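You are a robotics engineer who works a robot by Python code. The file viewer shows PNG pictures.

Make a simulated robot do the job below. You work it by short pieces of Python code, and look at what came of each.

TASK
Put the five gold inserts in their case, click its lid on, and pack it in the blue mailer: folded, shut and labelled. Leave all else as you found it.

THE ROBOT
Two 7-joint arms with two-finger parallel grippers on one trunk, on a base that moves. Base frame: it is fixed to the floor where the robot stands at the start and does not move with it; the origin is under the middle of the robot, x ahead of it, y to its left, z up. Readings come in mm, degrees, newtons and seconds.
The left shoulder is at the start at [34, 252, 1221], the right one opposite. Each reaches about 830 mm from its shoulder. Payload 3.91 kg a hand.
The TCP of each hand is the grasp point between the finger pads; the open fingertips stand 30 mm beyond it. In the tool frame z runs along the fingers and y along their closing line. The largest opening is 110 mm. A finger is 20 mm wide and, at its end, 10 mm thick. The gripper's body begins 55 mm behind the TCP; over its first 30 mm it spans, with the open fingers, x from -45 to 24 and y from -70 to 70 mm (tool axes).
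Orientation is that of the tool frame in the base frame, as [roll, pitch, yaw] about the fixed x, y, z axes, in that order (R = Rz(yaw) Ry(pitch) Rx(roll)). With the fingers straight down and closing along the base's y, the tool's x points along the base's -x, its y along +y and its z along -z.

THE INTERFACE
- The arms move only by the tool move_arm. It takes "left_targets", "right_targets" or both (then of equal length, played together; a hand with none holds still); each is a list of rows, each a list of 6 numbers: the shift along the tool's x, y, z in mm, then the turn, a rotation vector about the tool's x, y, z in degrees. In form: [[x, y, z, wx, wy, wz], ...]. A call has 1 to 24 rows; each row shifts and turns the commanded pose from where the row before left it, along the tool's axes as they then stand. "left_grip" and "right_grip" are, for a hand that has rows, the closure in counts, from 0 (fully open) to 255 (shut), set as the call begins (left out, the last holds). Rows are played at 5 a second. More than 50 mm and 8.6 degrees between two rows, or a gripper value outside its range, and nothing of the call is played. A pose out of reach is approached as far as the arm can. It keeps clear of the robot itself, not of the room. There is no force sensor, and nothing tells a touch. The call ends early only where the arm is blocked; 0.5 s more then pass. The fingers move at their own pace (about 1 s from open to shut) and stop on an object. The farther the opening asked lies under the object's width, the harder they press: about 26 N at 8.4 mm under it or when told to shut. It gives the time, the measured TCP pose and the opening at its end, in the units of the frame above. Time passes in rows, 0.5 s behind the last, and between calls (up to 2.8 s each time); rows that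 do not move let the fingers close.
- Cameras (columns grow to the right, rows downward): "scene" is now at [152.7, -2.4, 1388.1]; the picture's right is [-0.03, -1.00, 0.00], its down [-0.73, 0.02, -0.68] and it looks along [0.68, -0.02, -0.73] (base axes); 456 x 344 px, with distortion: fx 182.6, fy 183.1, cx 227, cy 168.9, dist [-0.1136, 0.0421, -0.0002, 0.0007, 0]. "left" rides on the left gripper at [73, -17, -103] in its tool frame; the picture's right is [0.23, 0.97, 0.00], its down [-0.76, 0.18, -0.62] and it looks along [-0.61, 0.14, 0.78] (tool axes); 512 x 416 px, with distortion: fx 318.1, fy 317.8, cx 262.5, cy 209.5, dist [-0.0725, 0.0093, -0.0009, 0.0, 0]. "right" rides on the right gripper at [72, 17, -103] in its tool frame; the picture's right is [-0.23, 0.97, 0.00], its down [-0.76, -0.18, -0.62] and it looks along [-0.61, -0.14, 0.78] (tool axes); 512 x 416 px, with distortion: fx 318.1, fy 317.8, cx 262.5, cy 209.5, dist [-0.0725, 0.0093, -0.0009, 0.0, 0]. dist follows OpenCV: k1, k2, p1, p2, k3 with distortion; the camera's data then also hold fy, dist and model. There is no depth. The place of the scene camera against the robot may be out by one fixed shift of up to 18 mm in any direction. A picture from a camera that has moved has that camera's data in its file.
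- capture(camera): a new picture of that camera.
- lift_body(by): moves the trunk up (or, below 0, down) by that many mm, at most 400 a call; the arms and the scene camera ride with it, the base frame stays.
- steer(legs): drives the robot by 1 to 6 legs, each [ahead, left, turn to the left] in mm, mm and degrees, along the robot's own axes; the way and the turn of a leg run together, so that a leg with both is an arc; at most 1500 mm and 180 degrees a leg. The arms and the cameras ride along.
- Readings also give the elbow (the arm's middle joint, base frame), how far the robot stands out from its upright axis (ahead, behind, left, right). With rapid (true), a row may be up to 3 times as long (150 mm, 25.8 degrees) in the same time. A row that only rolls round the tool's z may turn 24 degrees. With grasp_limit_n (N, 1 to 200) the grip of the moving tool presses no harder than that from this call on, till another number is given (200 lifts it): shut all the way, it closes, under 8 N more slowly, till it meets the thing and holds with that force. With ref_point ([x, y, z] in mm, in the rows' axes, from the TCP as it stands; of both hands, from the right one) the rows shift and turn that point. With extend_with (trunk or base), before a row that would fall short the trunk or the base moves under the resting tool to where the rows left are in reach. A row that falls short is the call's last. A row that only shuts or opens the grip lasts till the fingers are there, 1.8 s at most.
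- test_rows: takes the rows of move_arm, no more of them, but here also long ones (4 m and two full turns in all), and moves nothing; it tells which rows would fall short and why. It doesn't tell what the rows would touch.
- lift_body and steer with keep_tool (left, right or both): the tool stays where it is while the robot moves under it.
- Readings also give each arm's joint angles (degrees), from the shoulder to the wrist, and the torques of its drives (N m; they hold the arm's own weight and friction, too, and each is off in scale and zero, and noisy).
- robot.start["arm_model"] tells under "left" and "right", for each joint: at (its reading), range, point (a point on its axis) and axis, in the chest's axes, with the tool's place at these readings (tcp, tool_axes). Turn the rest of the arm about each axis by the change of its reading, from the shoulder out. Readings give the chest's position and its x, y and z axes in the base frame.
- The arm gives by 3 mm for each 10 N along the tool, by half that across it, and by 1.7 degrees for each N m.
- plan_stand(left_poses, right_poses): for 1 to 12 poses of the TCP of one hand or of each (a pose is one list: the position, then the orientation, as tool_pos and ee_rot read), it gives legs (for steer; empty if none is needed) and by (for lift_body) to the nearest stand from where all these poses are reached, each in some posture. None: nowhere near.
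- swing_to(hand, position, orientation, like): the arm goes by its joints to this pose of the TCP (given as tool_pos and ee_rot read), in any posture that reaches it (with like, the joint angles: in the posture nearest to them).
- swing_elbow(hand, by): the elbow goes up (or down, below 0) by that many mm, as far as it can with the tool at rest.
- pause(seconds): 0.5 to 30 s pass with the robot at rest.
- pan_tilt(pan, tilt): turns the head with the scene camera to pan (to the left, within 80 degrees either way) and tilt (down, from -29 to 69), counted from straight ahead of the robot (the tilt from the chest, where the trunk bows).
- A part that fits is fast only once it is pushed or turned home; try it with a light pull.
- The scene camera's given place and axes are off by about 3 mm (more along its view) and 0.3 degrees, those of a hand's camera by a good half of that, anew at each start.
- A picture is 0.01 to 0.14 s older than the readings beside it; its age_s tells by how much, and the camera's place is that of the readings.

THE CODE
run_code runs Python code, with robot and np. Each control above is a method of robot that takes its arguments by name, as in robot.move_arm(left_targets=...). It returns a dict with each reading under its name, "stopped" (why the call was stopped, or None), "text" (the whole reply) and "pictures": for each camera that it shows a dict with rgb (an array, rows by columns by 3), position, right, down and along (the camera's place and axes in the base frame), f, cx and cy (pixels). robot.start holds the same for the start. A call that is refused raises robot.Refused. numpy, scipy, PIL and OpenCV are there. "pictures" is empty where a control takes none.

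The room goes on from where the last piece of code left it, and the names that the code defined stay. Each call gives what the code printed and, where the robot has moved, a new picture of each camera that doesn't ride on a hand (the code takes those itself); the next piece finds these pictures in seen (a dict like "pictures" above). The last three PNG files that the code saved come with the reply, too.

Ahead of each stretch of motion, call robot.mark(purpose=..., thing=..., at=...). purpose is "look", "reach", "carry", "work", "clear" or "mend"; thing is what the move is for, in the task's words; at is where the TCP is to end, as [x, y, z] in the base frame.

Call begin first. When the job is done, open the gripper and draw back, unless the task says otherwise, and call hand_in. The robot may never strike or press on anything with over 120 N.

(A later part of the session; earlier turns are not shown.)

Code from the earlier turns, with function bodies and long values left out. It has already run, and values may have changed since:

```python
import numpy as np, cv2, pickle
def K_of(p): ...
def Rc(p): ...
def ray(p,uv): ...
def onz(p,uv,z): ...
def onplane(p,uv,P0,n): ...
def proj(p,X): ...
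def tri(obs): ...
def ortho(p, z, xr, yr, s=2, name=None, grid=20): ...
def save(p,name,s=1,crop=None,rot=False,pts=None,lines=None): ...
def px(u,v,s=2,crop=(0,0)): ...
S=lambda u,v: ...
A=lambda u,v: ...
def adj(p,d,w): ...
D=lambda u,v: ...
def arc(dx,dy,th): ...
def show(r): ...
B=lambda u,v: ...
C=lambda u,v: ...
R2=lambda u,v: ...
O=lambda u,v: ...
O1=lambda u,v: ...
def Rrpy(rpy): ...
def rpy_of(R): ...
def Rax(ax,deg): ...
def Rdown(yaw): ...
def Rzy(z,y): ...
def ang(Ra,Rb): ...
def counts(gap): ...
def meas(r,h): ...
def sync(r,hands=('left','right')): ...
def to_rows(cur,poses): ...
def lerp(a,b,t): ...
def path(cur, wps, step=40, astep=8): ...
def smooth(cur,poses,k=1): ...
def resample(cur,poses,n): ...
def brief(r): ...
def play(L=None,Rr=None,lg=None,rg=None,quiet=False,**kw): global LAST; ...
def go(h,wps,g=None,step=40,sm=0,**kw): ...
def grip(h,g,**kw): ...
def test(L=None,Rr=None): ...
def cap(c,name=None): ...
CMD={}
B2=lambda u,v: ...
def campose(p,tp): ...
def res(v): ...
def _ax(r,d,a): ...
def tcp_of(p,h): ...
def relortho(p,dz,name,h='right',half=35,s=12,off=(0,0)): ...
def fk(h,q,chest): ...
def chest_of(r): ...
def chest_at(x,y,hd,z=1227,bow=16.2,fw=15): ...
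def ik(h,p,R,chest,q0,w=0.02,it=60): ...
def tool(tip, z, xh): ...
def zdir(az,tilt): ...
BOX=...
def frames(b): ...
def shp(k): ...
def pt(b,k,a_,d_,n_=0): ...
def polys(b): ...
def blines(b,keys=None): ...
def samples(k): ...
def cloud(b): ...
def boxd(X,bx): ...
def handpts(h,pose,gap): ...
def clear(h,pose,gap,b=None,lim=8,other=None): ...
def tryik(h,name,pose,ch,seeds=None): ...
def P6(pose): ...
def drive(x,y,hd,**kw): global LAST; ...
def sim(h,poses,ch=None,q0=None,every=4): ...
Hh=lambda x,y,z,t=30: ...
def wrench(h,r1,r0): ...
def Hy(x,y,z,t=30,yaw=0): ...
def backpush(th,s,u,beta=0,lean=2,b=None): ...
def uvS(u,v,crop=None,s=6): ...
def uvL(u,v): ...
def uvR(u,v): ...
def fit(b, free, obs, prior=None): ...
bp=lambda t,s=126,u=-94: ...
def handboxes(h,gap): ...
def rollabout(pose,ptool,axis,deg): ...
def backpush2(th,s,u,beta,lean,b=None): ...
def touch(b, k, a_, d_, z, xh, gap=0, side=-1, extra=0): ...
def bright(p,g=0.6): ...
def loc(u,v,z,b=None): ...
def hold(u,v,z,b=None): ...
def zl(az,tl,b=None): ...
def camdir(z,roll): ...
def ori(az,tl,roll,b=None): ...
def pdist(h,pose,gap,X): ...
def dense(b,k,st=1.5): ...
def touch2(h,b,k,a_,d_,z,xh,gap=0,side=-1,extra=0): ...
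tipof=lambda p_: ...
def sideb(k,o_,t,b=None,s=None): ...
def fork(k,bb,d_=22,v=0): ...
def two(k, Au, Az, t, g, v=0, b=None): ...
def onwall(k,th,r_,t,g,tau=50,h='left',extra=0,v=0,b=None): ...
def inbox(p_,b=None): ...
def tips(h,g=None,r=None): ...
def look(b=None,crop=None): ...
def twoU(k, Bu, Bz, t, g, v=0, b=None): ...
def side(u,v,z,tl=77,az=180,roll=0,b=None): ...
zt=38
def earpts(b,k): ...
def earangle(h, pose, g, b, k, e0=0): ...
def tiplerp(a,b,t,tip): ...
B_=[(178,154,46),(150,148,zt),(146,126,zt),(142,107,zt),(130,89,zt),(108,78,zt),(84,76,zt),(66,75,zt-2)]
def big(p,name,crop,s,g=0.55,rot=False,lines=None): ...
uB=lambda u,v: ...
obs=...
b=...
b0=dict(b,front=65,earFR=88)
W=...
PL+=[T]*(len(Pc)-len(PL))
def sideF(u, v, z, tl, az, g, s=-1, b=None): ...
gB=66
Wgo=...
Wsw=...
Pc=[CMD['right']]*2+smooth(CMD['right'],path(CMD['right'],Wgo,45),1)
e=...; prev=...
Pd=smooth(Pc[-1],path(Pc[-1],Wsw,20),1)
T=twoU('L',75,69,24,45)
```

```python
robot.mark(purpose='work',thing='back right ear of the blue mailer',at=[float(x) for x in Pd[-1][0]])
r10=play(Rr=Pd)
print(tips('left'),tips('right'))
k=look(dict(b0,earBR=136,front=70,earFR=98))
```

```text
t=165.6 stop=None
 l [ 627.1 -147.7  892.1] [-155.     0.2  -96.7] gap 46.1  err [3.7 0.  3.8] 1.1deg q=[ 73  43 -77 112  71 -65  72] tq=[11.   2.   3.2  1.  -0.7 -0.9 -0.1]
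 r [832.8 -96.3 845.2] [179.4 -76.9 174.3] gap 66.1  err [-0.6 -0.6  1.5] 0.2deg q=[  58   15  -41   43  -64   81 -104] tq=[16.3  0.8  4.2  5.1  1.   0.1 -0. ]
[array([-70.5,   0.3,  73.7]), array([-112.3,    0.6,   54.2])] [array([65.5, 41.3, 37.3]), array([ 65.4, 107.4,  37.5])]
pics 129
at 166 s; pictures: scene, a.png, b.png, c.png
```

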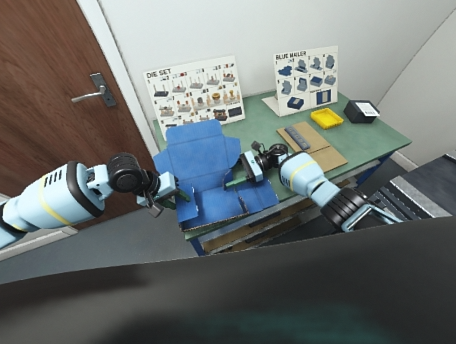

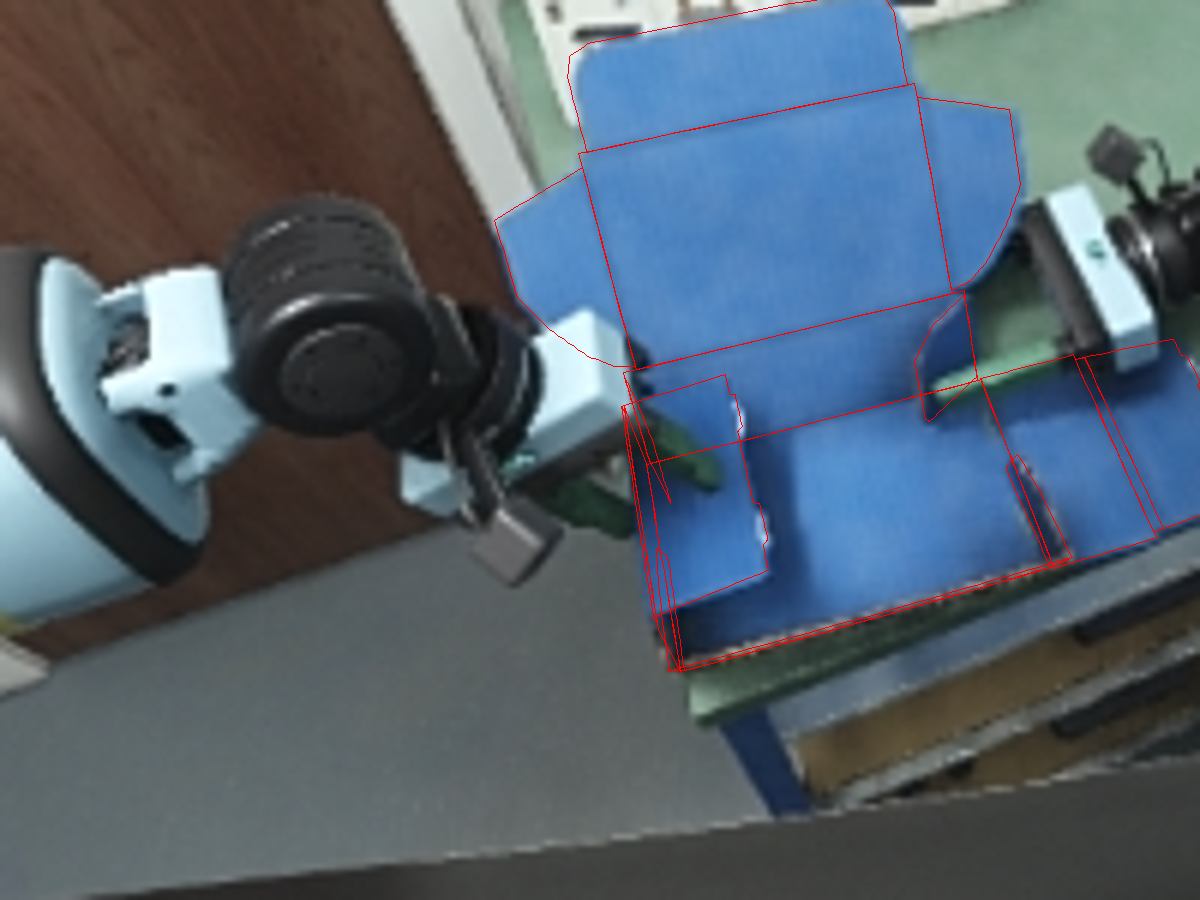

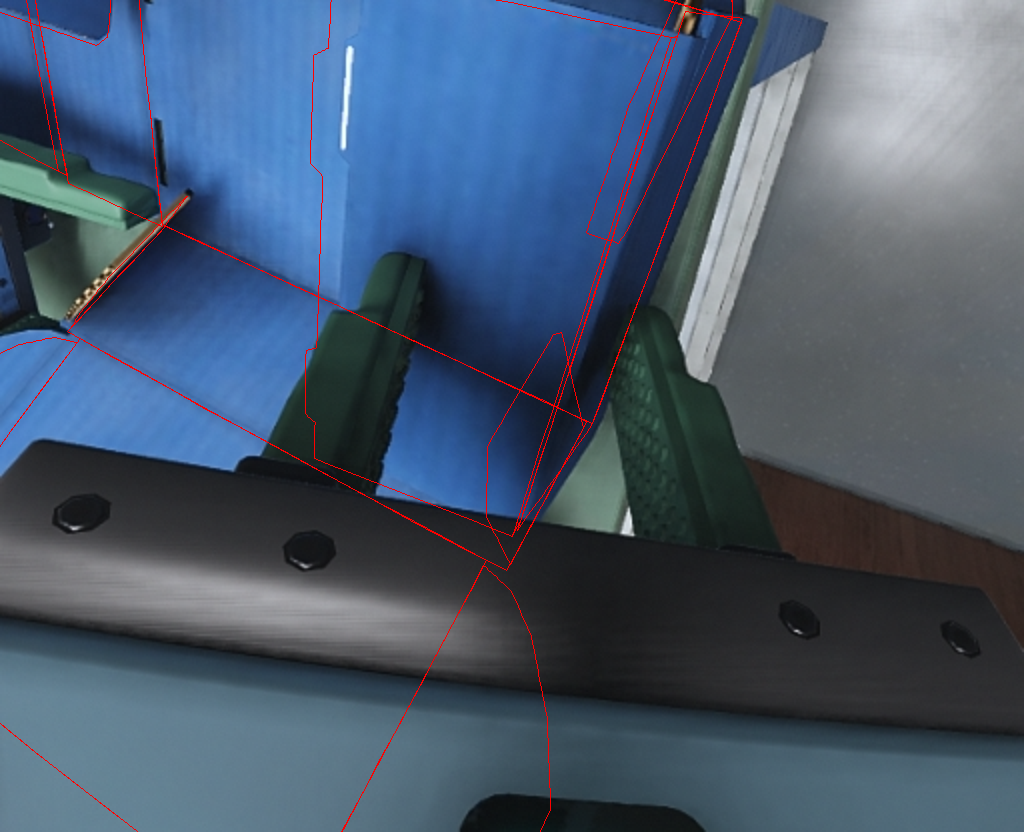

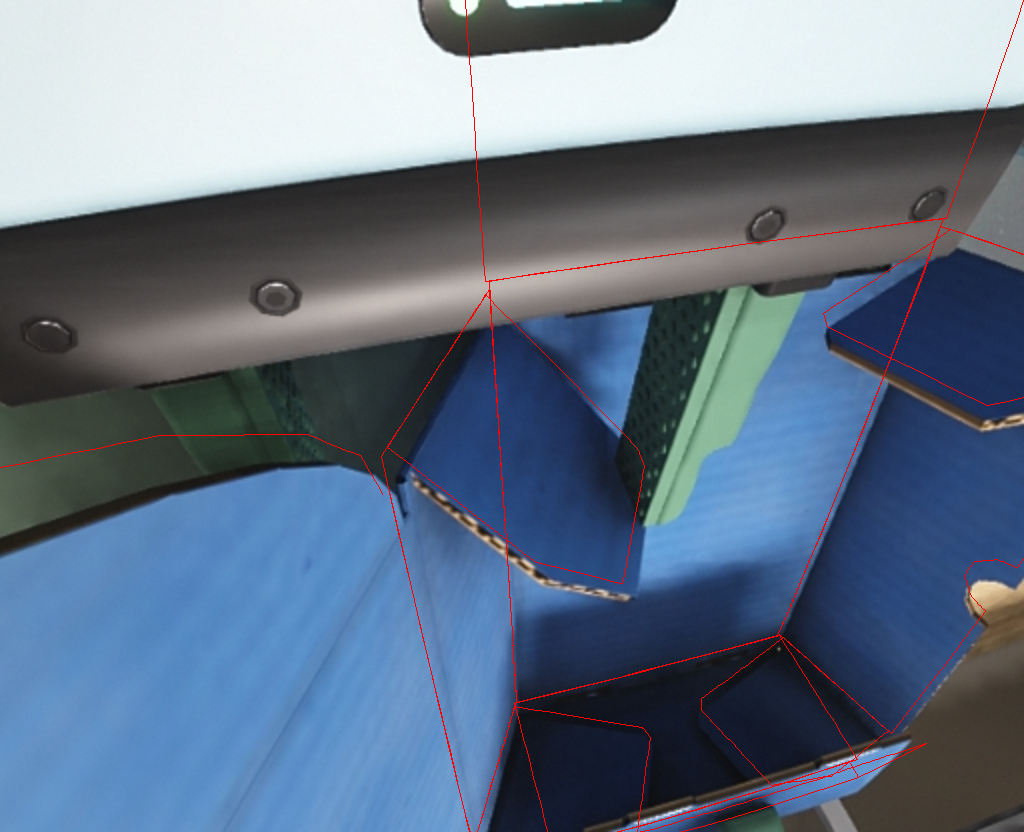

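```python
T=twoU('L',73,79,25,45); T2=side(66,66,zt-2)
robot.mark(purpose='work',thing='back right ear of the blue mailer',at=[float(x) for x in T2[0]])
play(L=[T],quiet=True)
r11=play(Rr=path(CMD['right'],[T2],3.5)+[T2],rg=7)
print(tips('left'),tips('right'))
k=look()
```

```text
t=168.0 stop=None
 l [ 625.4 -147.2  894.9] [-155.1    0.   -96.3] gap 45.1  err [ 0.4  0.7 -2.8] 0.1deg q=[ 73  44 -76 112  71 -66  73] tq=[13.2  0.9  5.9  4.2  0.1  0.2 -0.2]
 r [ 832.3 -104.1  845. ] [-179.8  -77.   173.8] gap 7.7  err [-0.1  0.6  1.3] 0.4deg q=[  56   16  -41   48  -64   80 -102] tq=[17.6  1.3  5.   4.6  1.1 -0.1 -0.1]
[array([-72.7,   0.8,  76.2]), array([-113.6,    0.8,   57.2])] [array([65.8, 62.5, 37.3]), array([65.8, 70.2, 37.2])]
pics 132
at 168 s; pictures: scene, a.png, b.png, c.png
```

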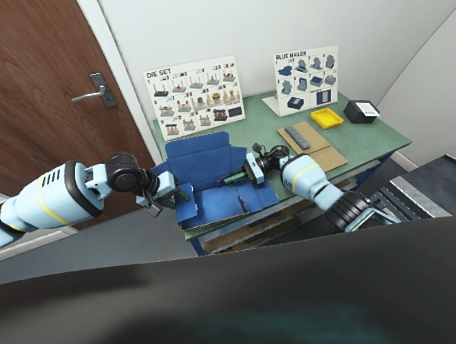

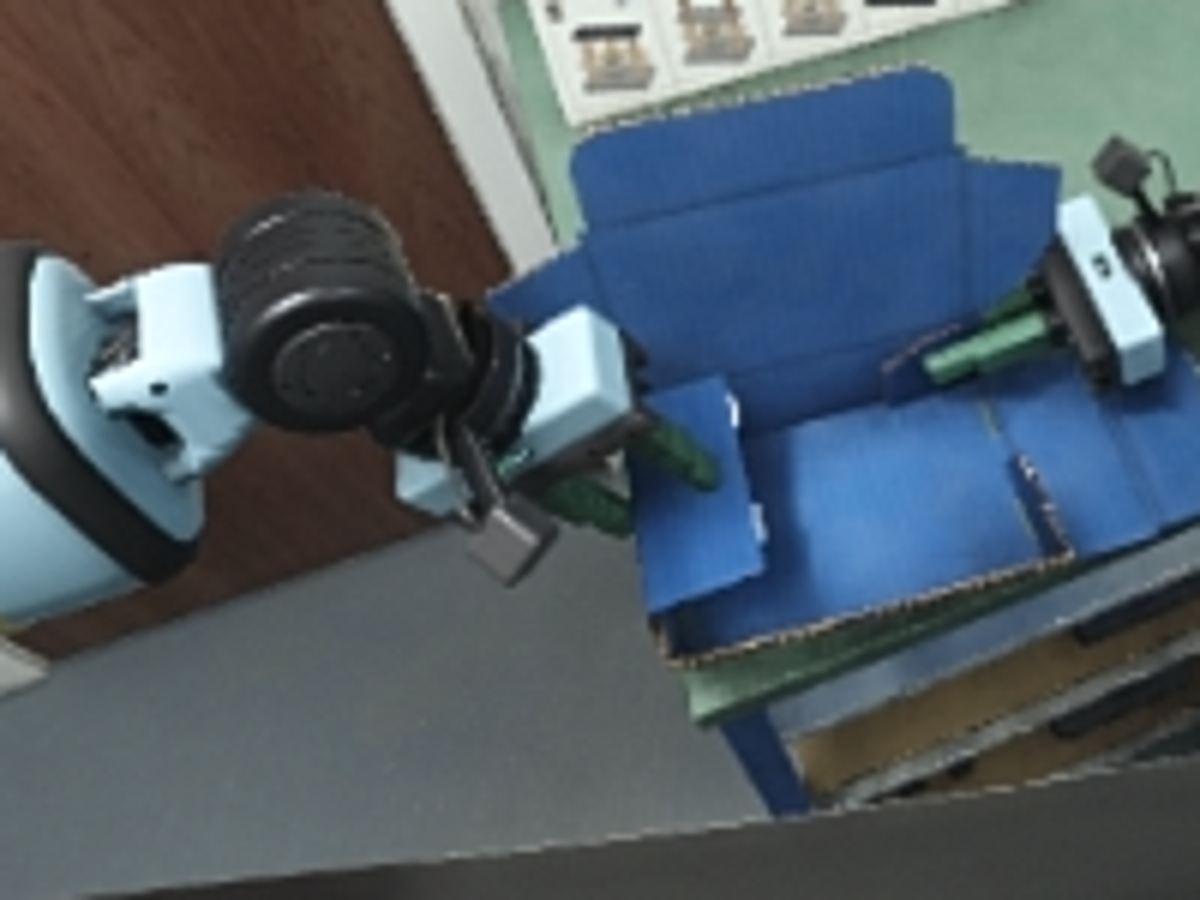

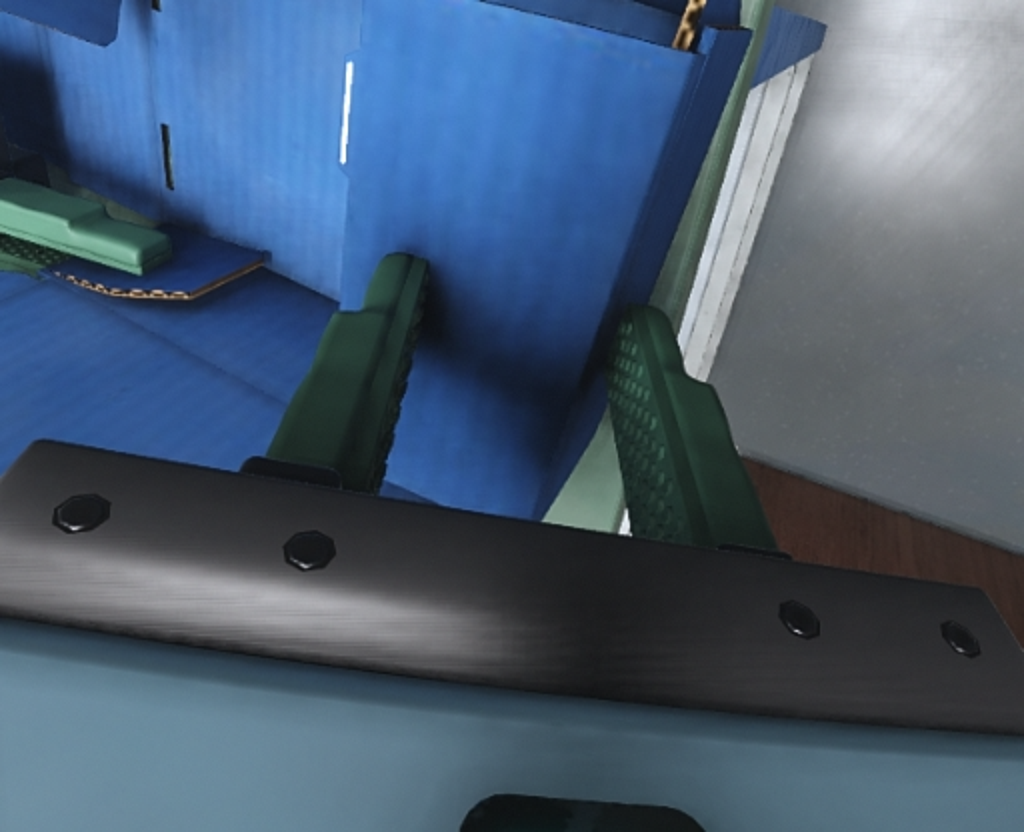

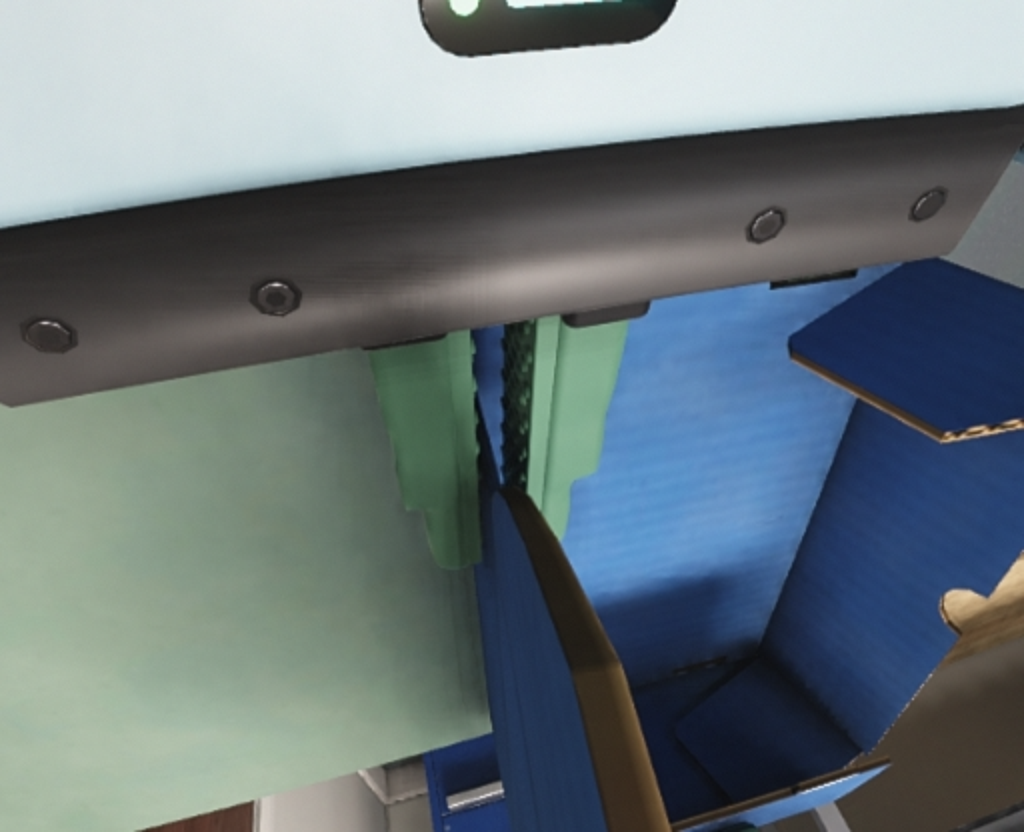

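```python
T=twoU('L',76,63,21,41)
robot.mark(purpose='work',thing='left side wall of the blue mailer',at=[float(x) for x in T[0]])
r12=play(L=path(CMD['left'],[(*T,4,2)]),lg=41)
print(tips('left'),wrench('left',r12,r11))
k=look()
```

```text
t=169.3 stop=None
 l [ 625.1 -148.2  886.7] [-158.7    0.1  -96.4] gap 41.6  err [-0.1 -0.2  2. ] 0.3deg q=[ 74  42 -78 111  70 -69  74] tq=[10.8  1.9  4.   2.3  0.2 -0.5 -0.3]
 r [ 832.4 -104.1  845. ] [179.9 -77.  173.9] gap 7.7  err [-0.   0.6  1.3] 0.2deg q=[  56   16  -41   47  -64   80 -102] tq=[16.9  1.9  4.8  4.7  1.1  0.1 -0.1]
[array([-75.7,  -0.2,  65.3]), array([-114.5,   -0.2,   50.2])] [1.1 0.4 5.8]
pics 135
at 169 s; pictures: scene, a.png, b.png, c.png
```

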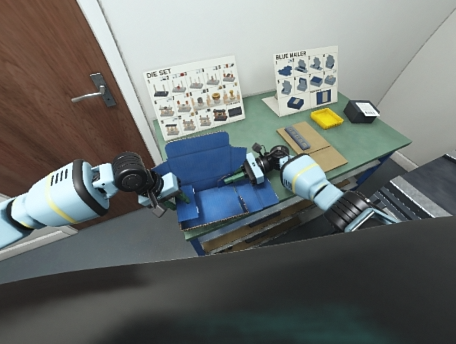

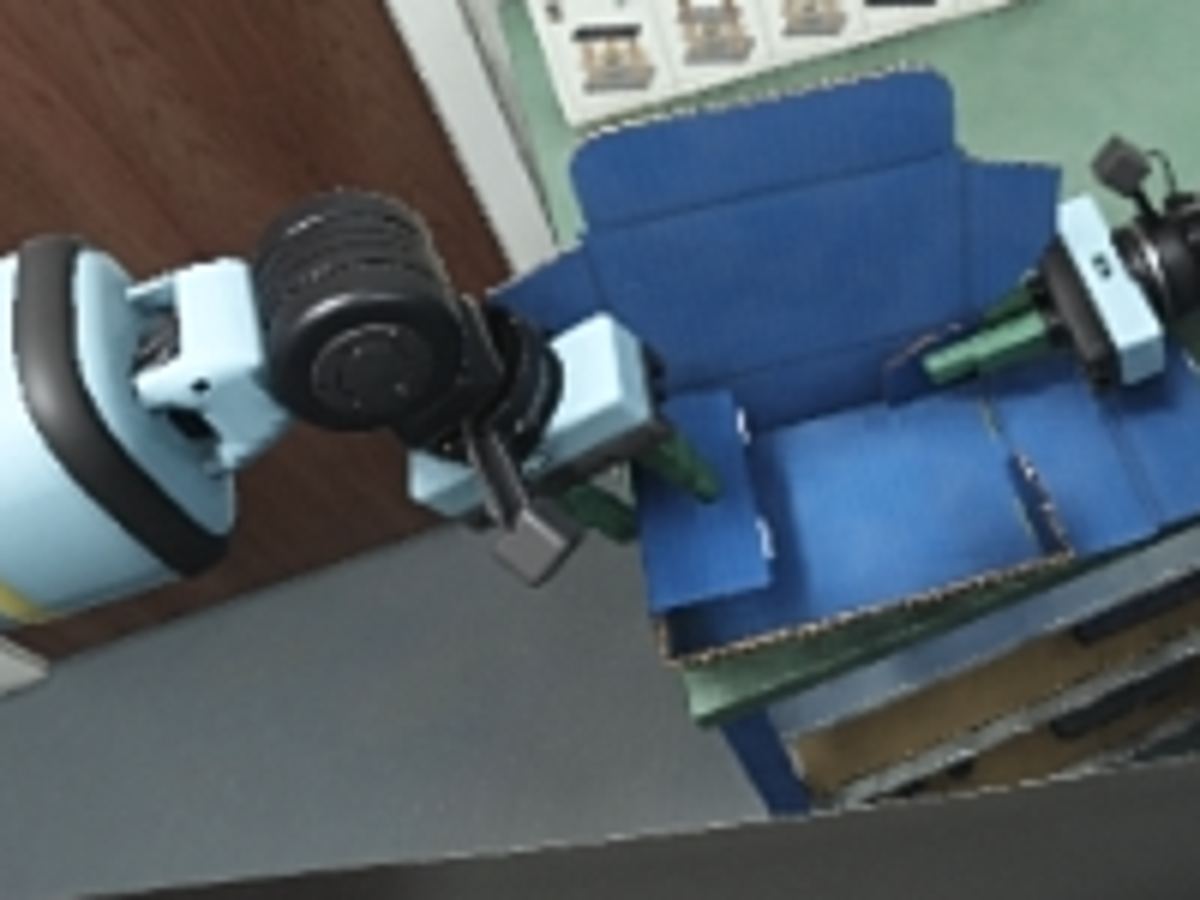

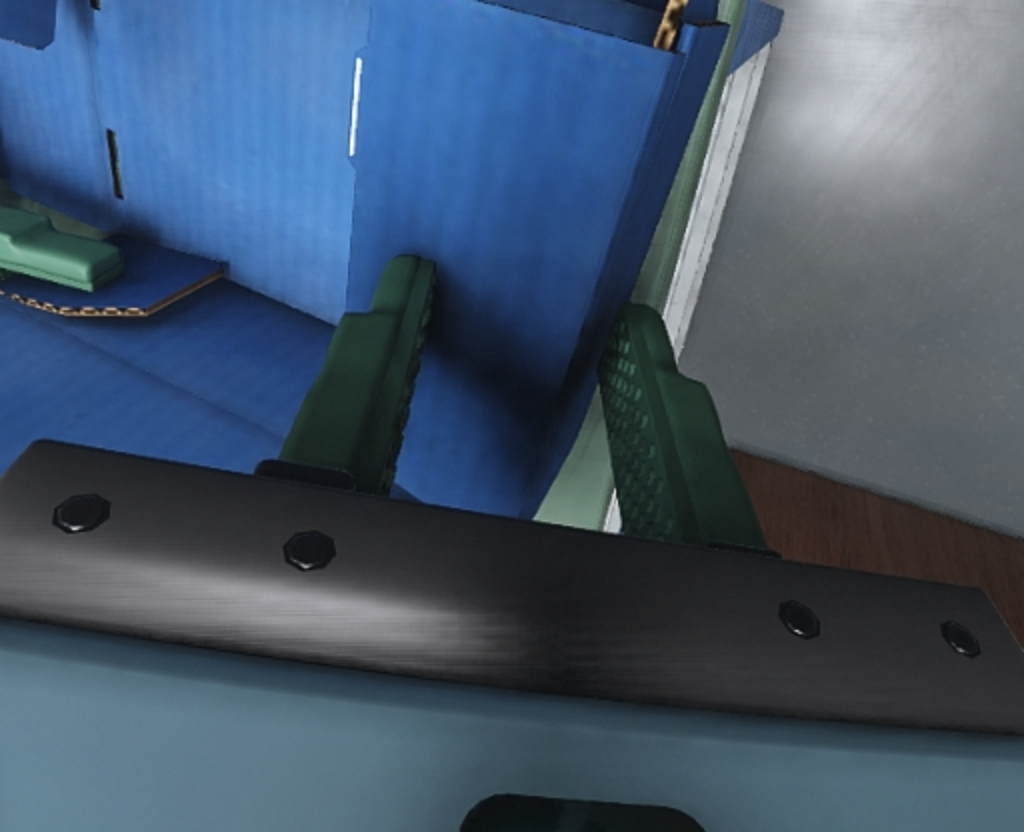

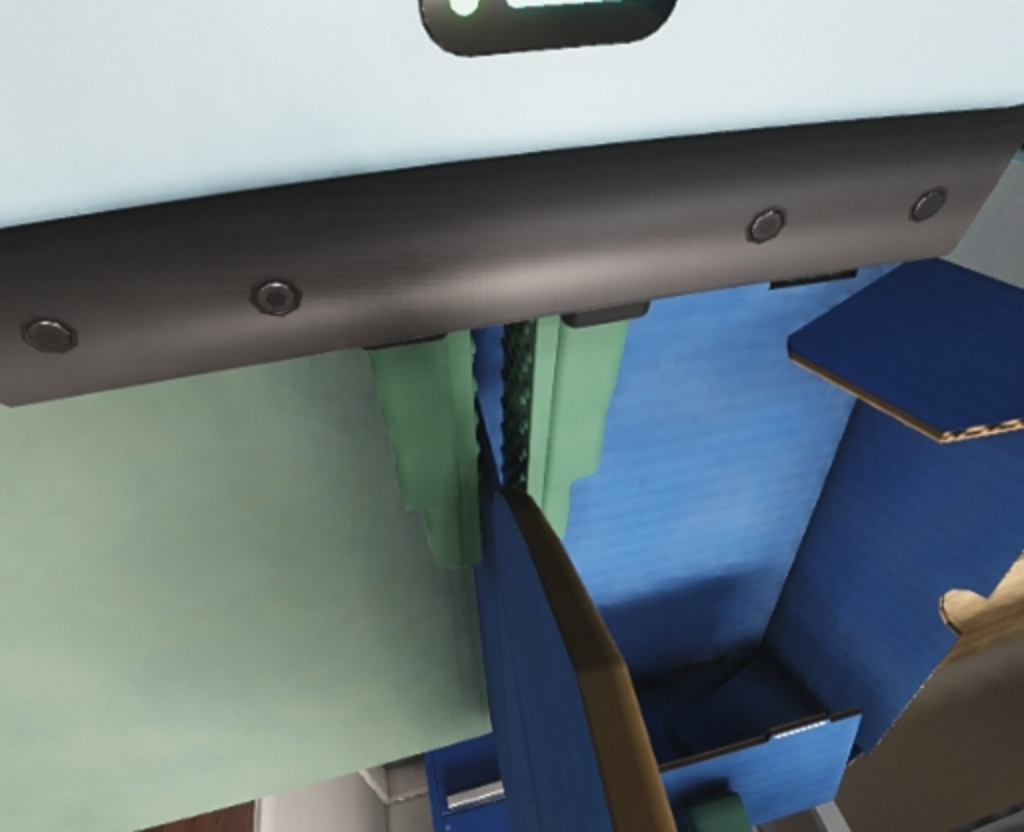

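```python
T=twoU('L',79,53,18,35)
robot.mark(purpose='work',thing='left side wall of the blue mailer',at=[float(x) for x in T[0]])
r13=play(L=path(CMD['left'],[(*T,4,2)]),lg=35)
print(tips('left'),wrench('left',r13,r11))
k=look()
```

```text
t=170.2 stop=None
 l [ 626.9 -147.3  886.8] [-160.8    0.3  -96.5] gap 38.5  err [0.7 0.8 9.7] 1.2deg q=[ 74  40 -78 110  69 -71  76] tq=[ 7.7  0.5 -0.7 -0.1 -0.3 -1.3 -0.1]
 r [ 832.4 -104.4  845. ] [179.7 -76.9 174.1] gap 7.8  err [-0.   0.3  1.3] 0.2deg q=[  56   16  -41   47  -64   80 -102] tq=[15.8  1.7  4.   5.1  0.9  0.3 -0. ]
[array([-76.2,   0.9,  63.8]), array([-112.6,    1. ,   51.1])] [ 0.5 -1.  18.9]
pics 138
at 170 s; pictures: scene, a.png, b.png, c.png
```

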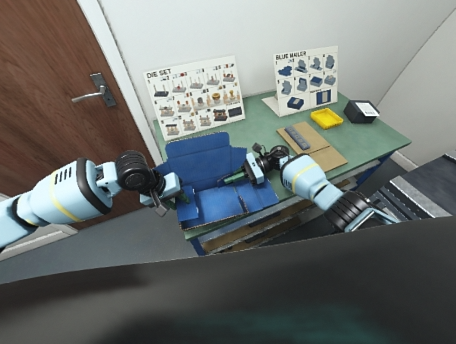

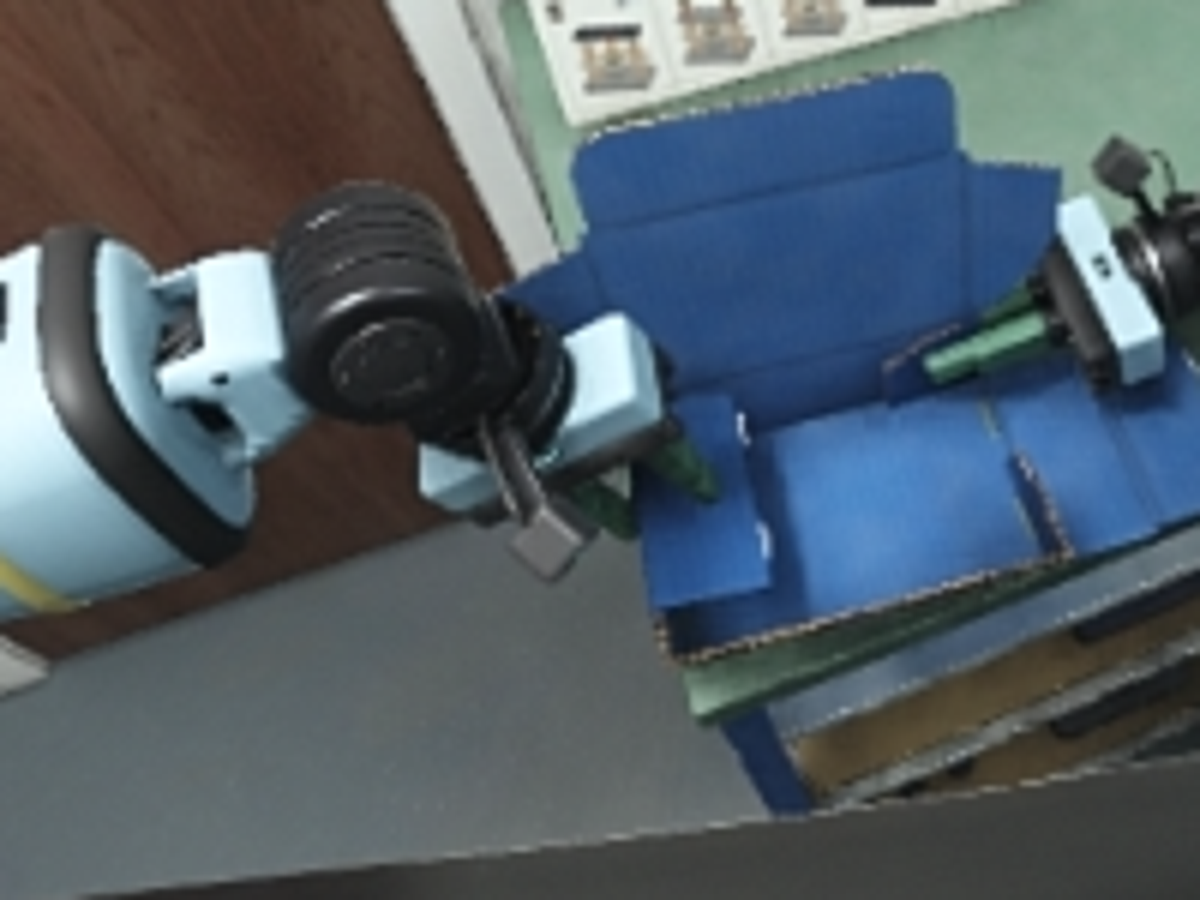

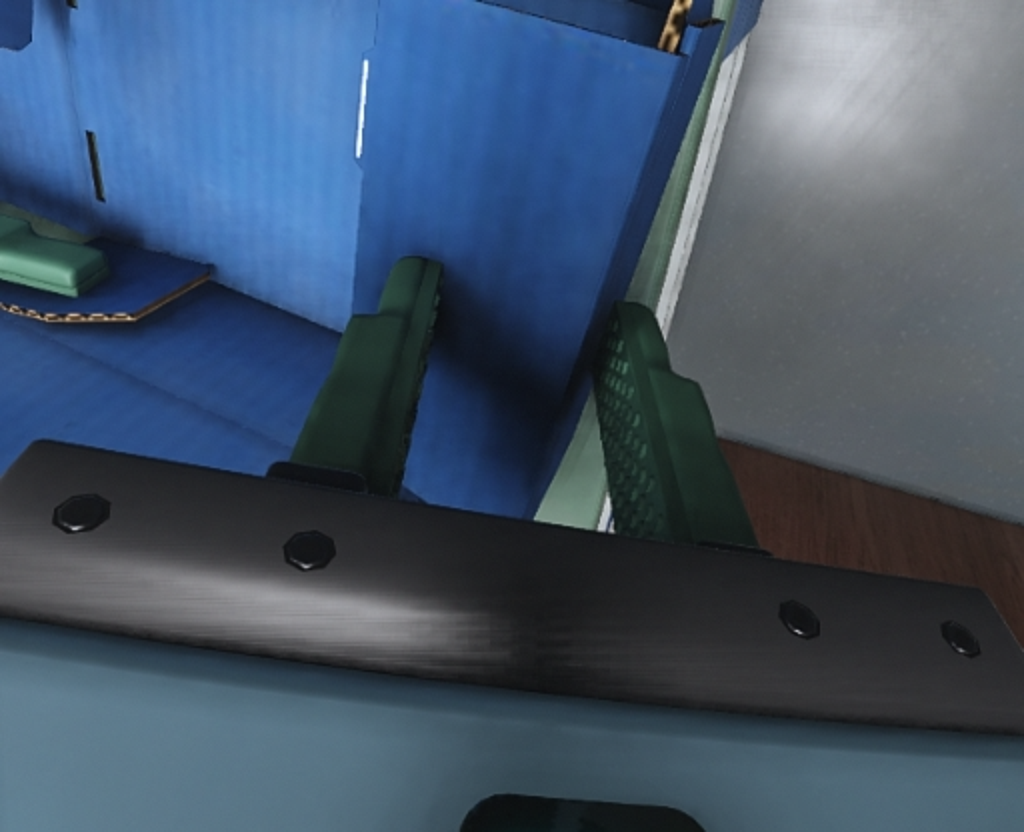

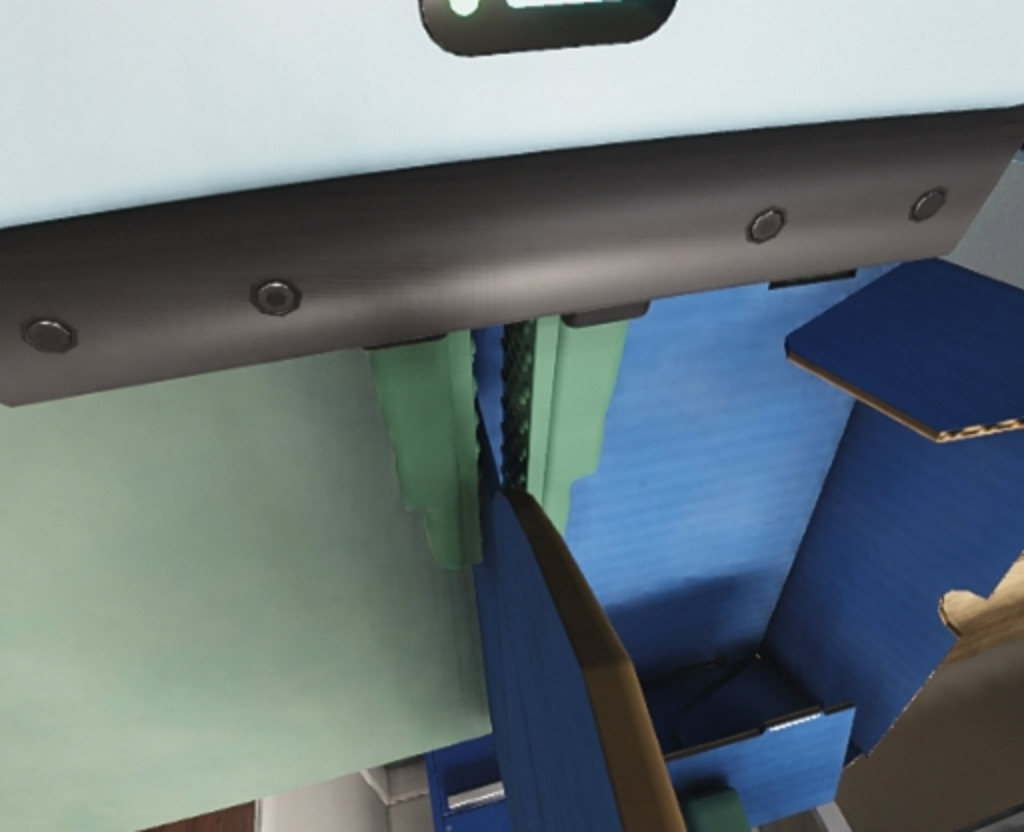

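```python
T=twoU('L',77,62,19,35)
bb=dict(b0,front=68,back=69,lid=-2,earFR=98,earBR=98)
W=[side(68,69,zt-2),side(100,68,zt),side(132,58,zt+8),side(134,25,75),side(112,0,88),side(88,0,85)]
Pc=smooth(CMD['right'],path(CMD['right'],W,35),1)
for p_ in Pc[2:]: print(inbox(tipof(p_)),clear('right',p_,56,bb,8))
PL=path(CMD['left'],[(*T,5,4)]); PL+=[T]*(len(Pc)+1-len(PL))
robot.mark(purpose='reach',thing='right ears of the blue mailer',at=[float(x) for x in Pc[-1][0]])
r14=play(L=PL,Rr=[CMD['right']]+Pc,rg=56)
print(tips('left'),tips('right'))
k=look(bb)
```

```text
[124.2  56.4  47.6] []
[133.   41.5  60.5] []
[131.  26.  73.] []
[123.   12.5  81.5] []
[108.7   3.1  85.6] []
[88.  0. 85.] []
t=172.6 stop=None
 l [ 626.9 -147.4  886.9] [-160.9    0.2  -96.4] gap 38.3  err [-0.9  0.8  1.2] 0.2deg q=[ 74  40 -78 111  69 -71  76] tq=[13.2 -0.2  4.5  2.1  0.3  0.2 -0.1]
 r [ 850.  -171.2  894.5] [180.  -76.9 173.6] gap 56.0  err [3.  1.5 1.8] 0.1deg q=[ 45  30 -38  78 -62  74 -89] tq=[13.   4.5  6.   5.   1.1  0.  -0.1]
[array([-76.4,   0.8,  63.8]), array([-112.6,    0.9,   51.3])] [array([ 90.9, -26.1,  86.7]), array([90.9, 29.9, 86.7])]
pics 141
at 173 s; pictures: scene, a.png, b.png, c.png
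```

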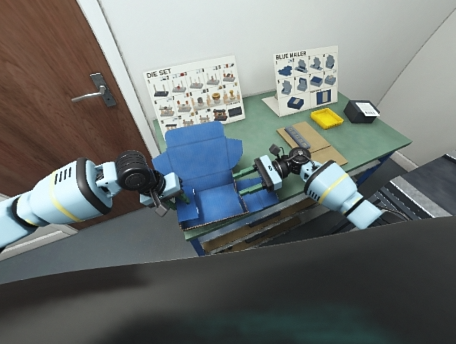

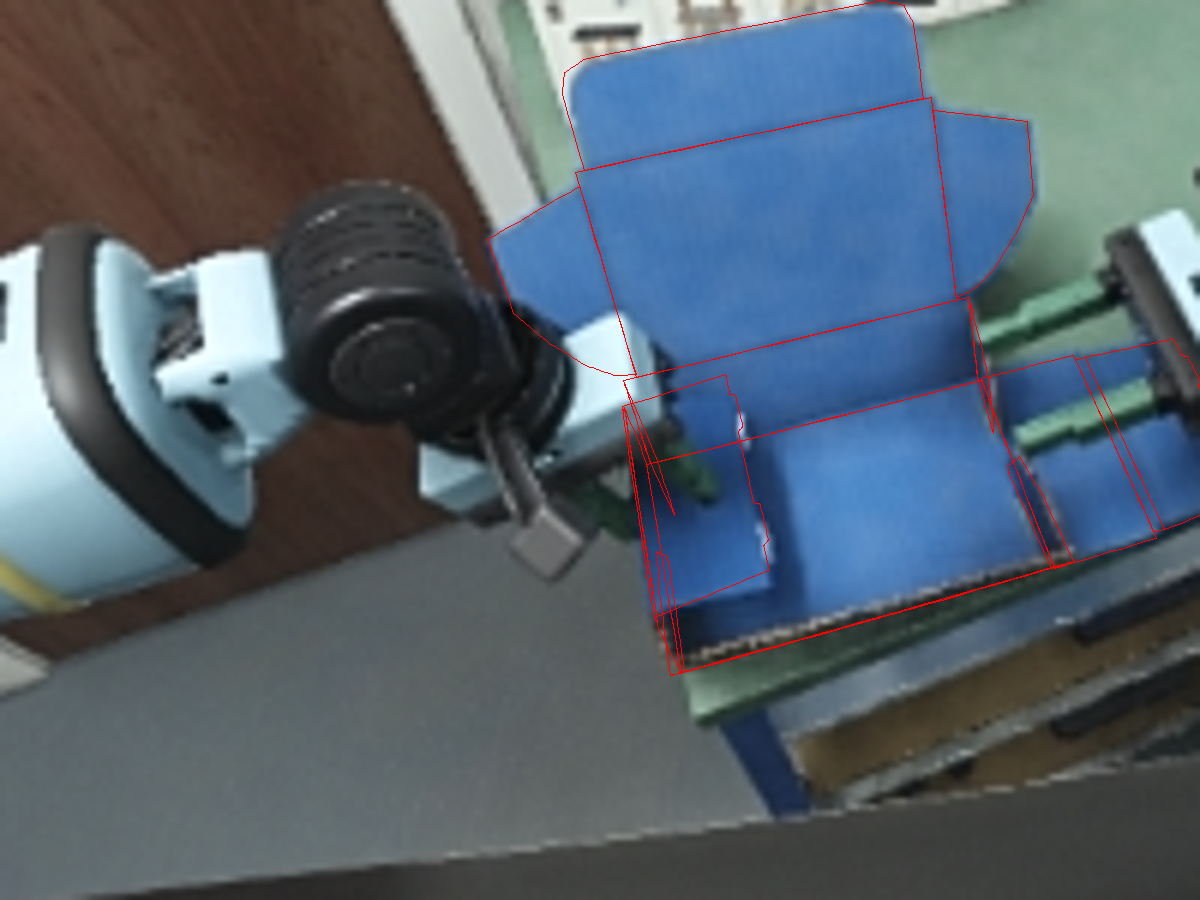

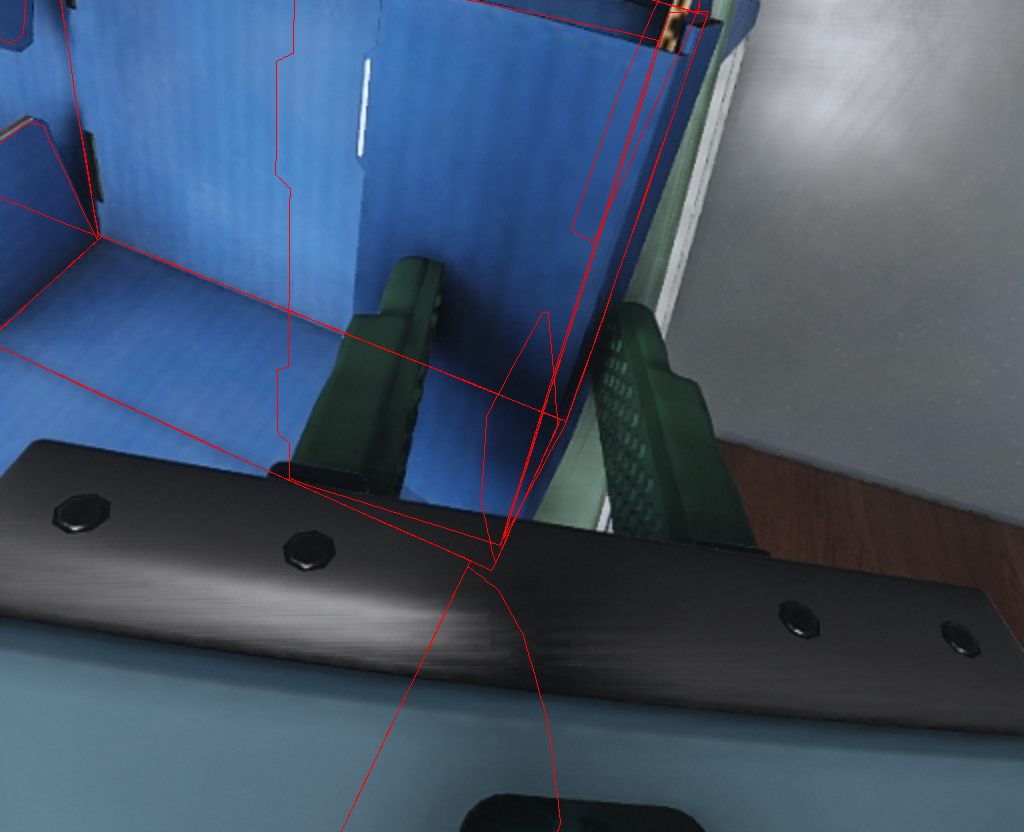

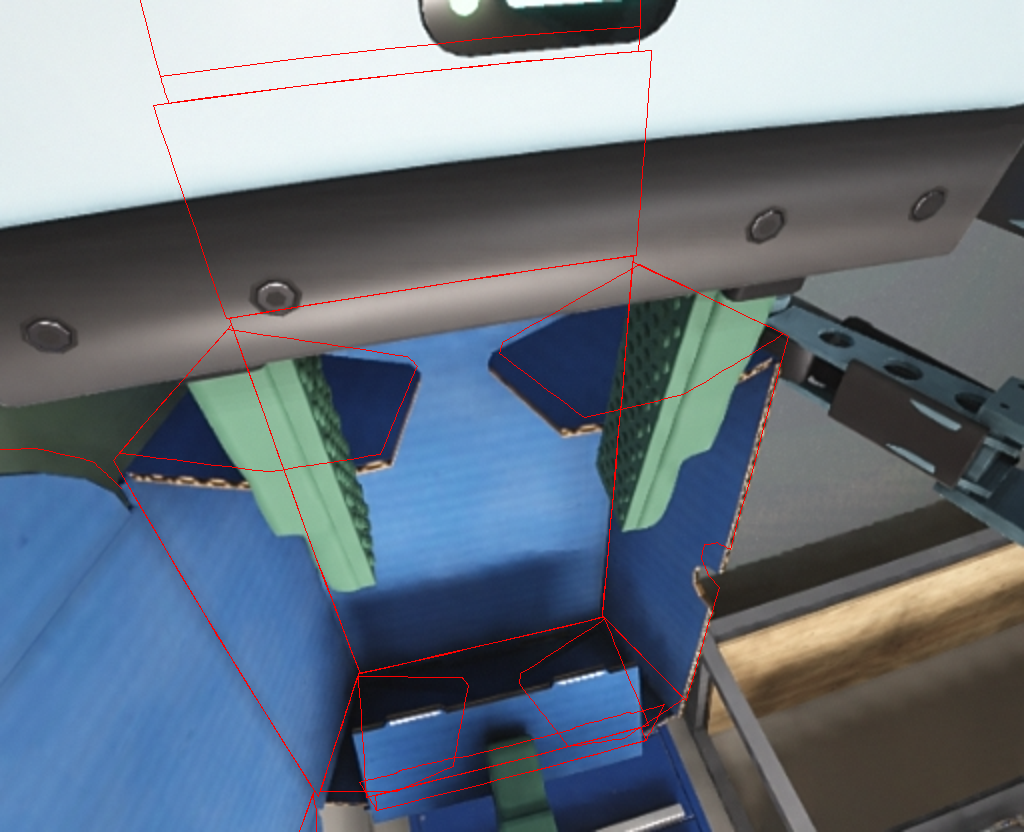

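```python
T=twoU('L',76,69,19,35)
robot.mark(purpose='work',thing='right ears of the blue mailer',at=[float(x) for x in side(83,-1,58)[0]])
ra=play(L=[CMD['left'],T],Rr=[side(83,-1.2,76),side(83,-1.2,69.5)],quiet=True); print(tips('right'),wrench('right',ra,r14))
rb=play(Rr=[side(83,-1.2,65)],rg=42,quiet=True); print(tips('right'),wrench('right',rb,r14))
k=look()
```

```text
[array([ 83.8, -28. ,  72.9]), array([83.8, 28. , 72.7])] [ 0.7 -0.2  3.4]
[array([ 83.6, -20.2,  70. ]), array([83.7, 20.6, 70.1])] [ 0.1 -0.7  8.9]
pics 144
at 175 s; pictures: scene, a.png, b.png, c.png
```

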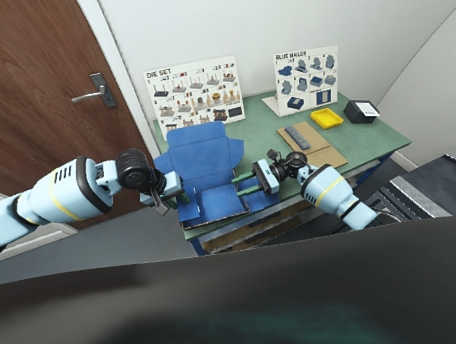

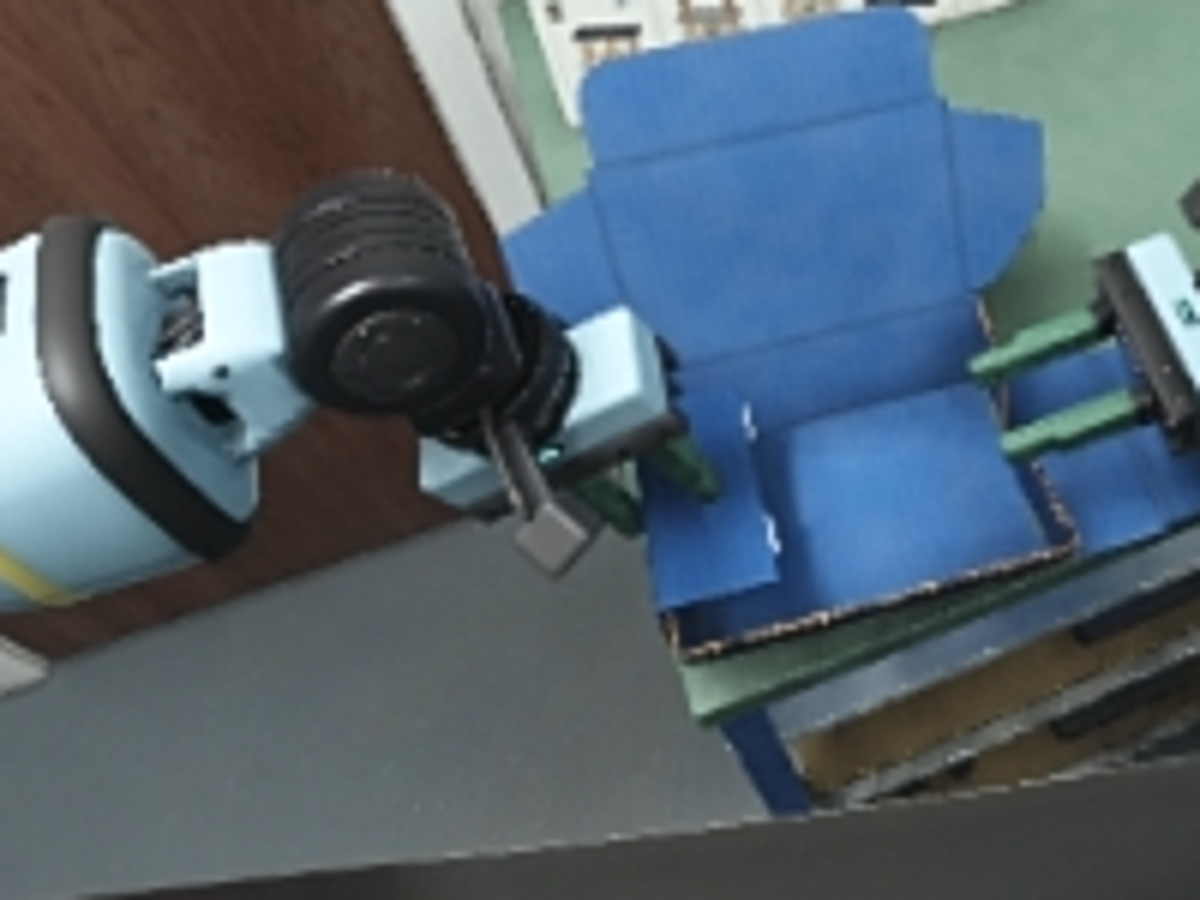

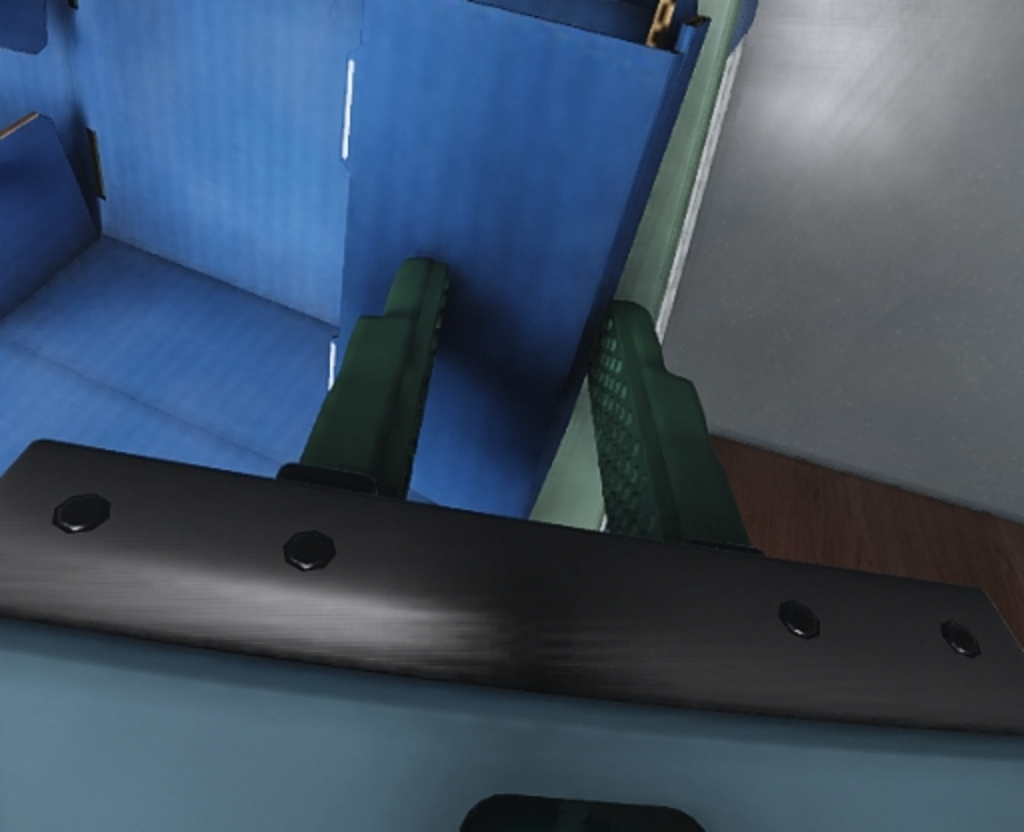

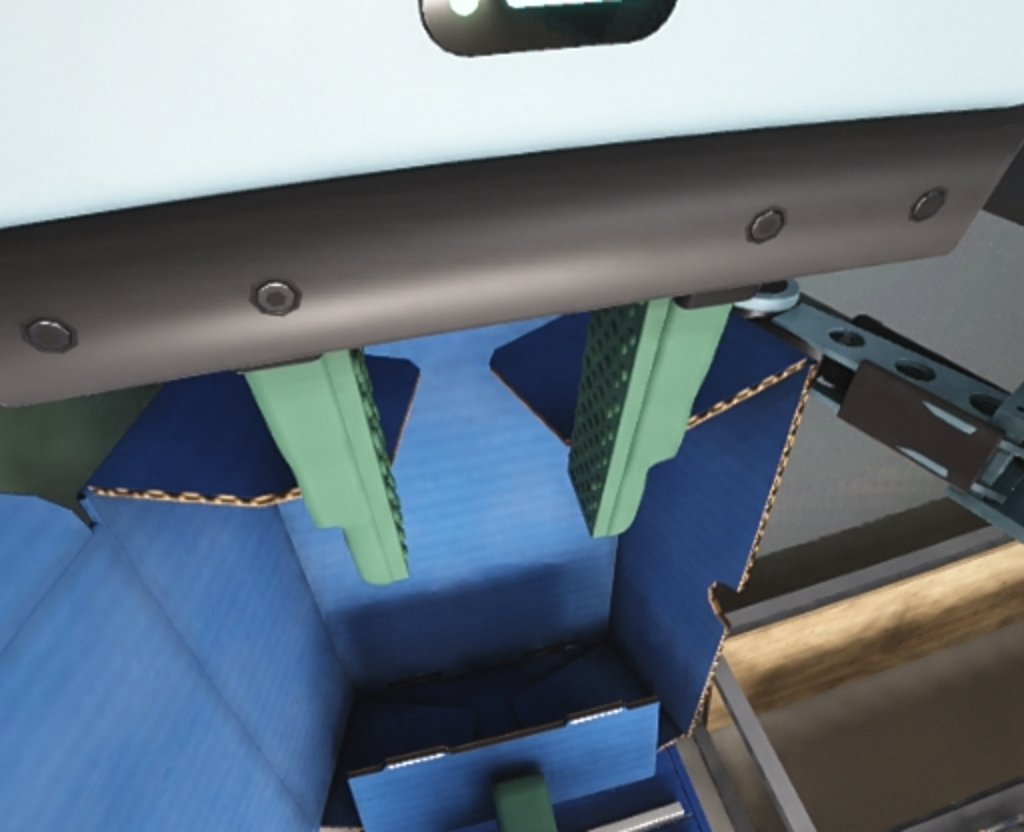

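```python
rc=play(Rr=[side(83,-1.2,59)],rg=30,quiet=True); print(tips('right'),wrench('right',rc,r14))
rd=play(Rr=[side(83,-1.2,53.5)],rg=18,quiet=True); print(tips('right'),wrench('right',rd,r14))
k=look()
```

```text
[array([ 83.4, -15.4,  64.9]), array([83.3, 13.4, 64.9])] [-0.1 -0.2 10.6]
[array([82.1, -9.1, 60.1]), array([82. ,  7.4, 60.2])] [ 0.8 -0.7 11. ]
pics 147
at 177 s; pictures: scene, a.png, b.png, c.png
```

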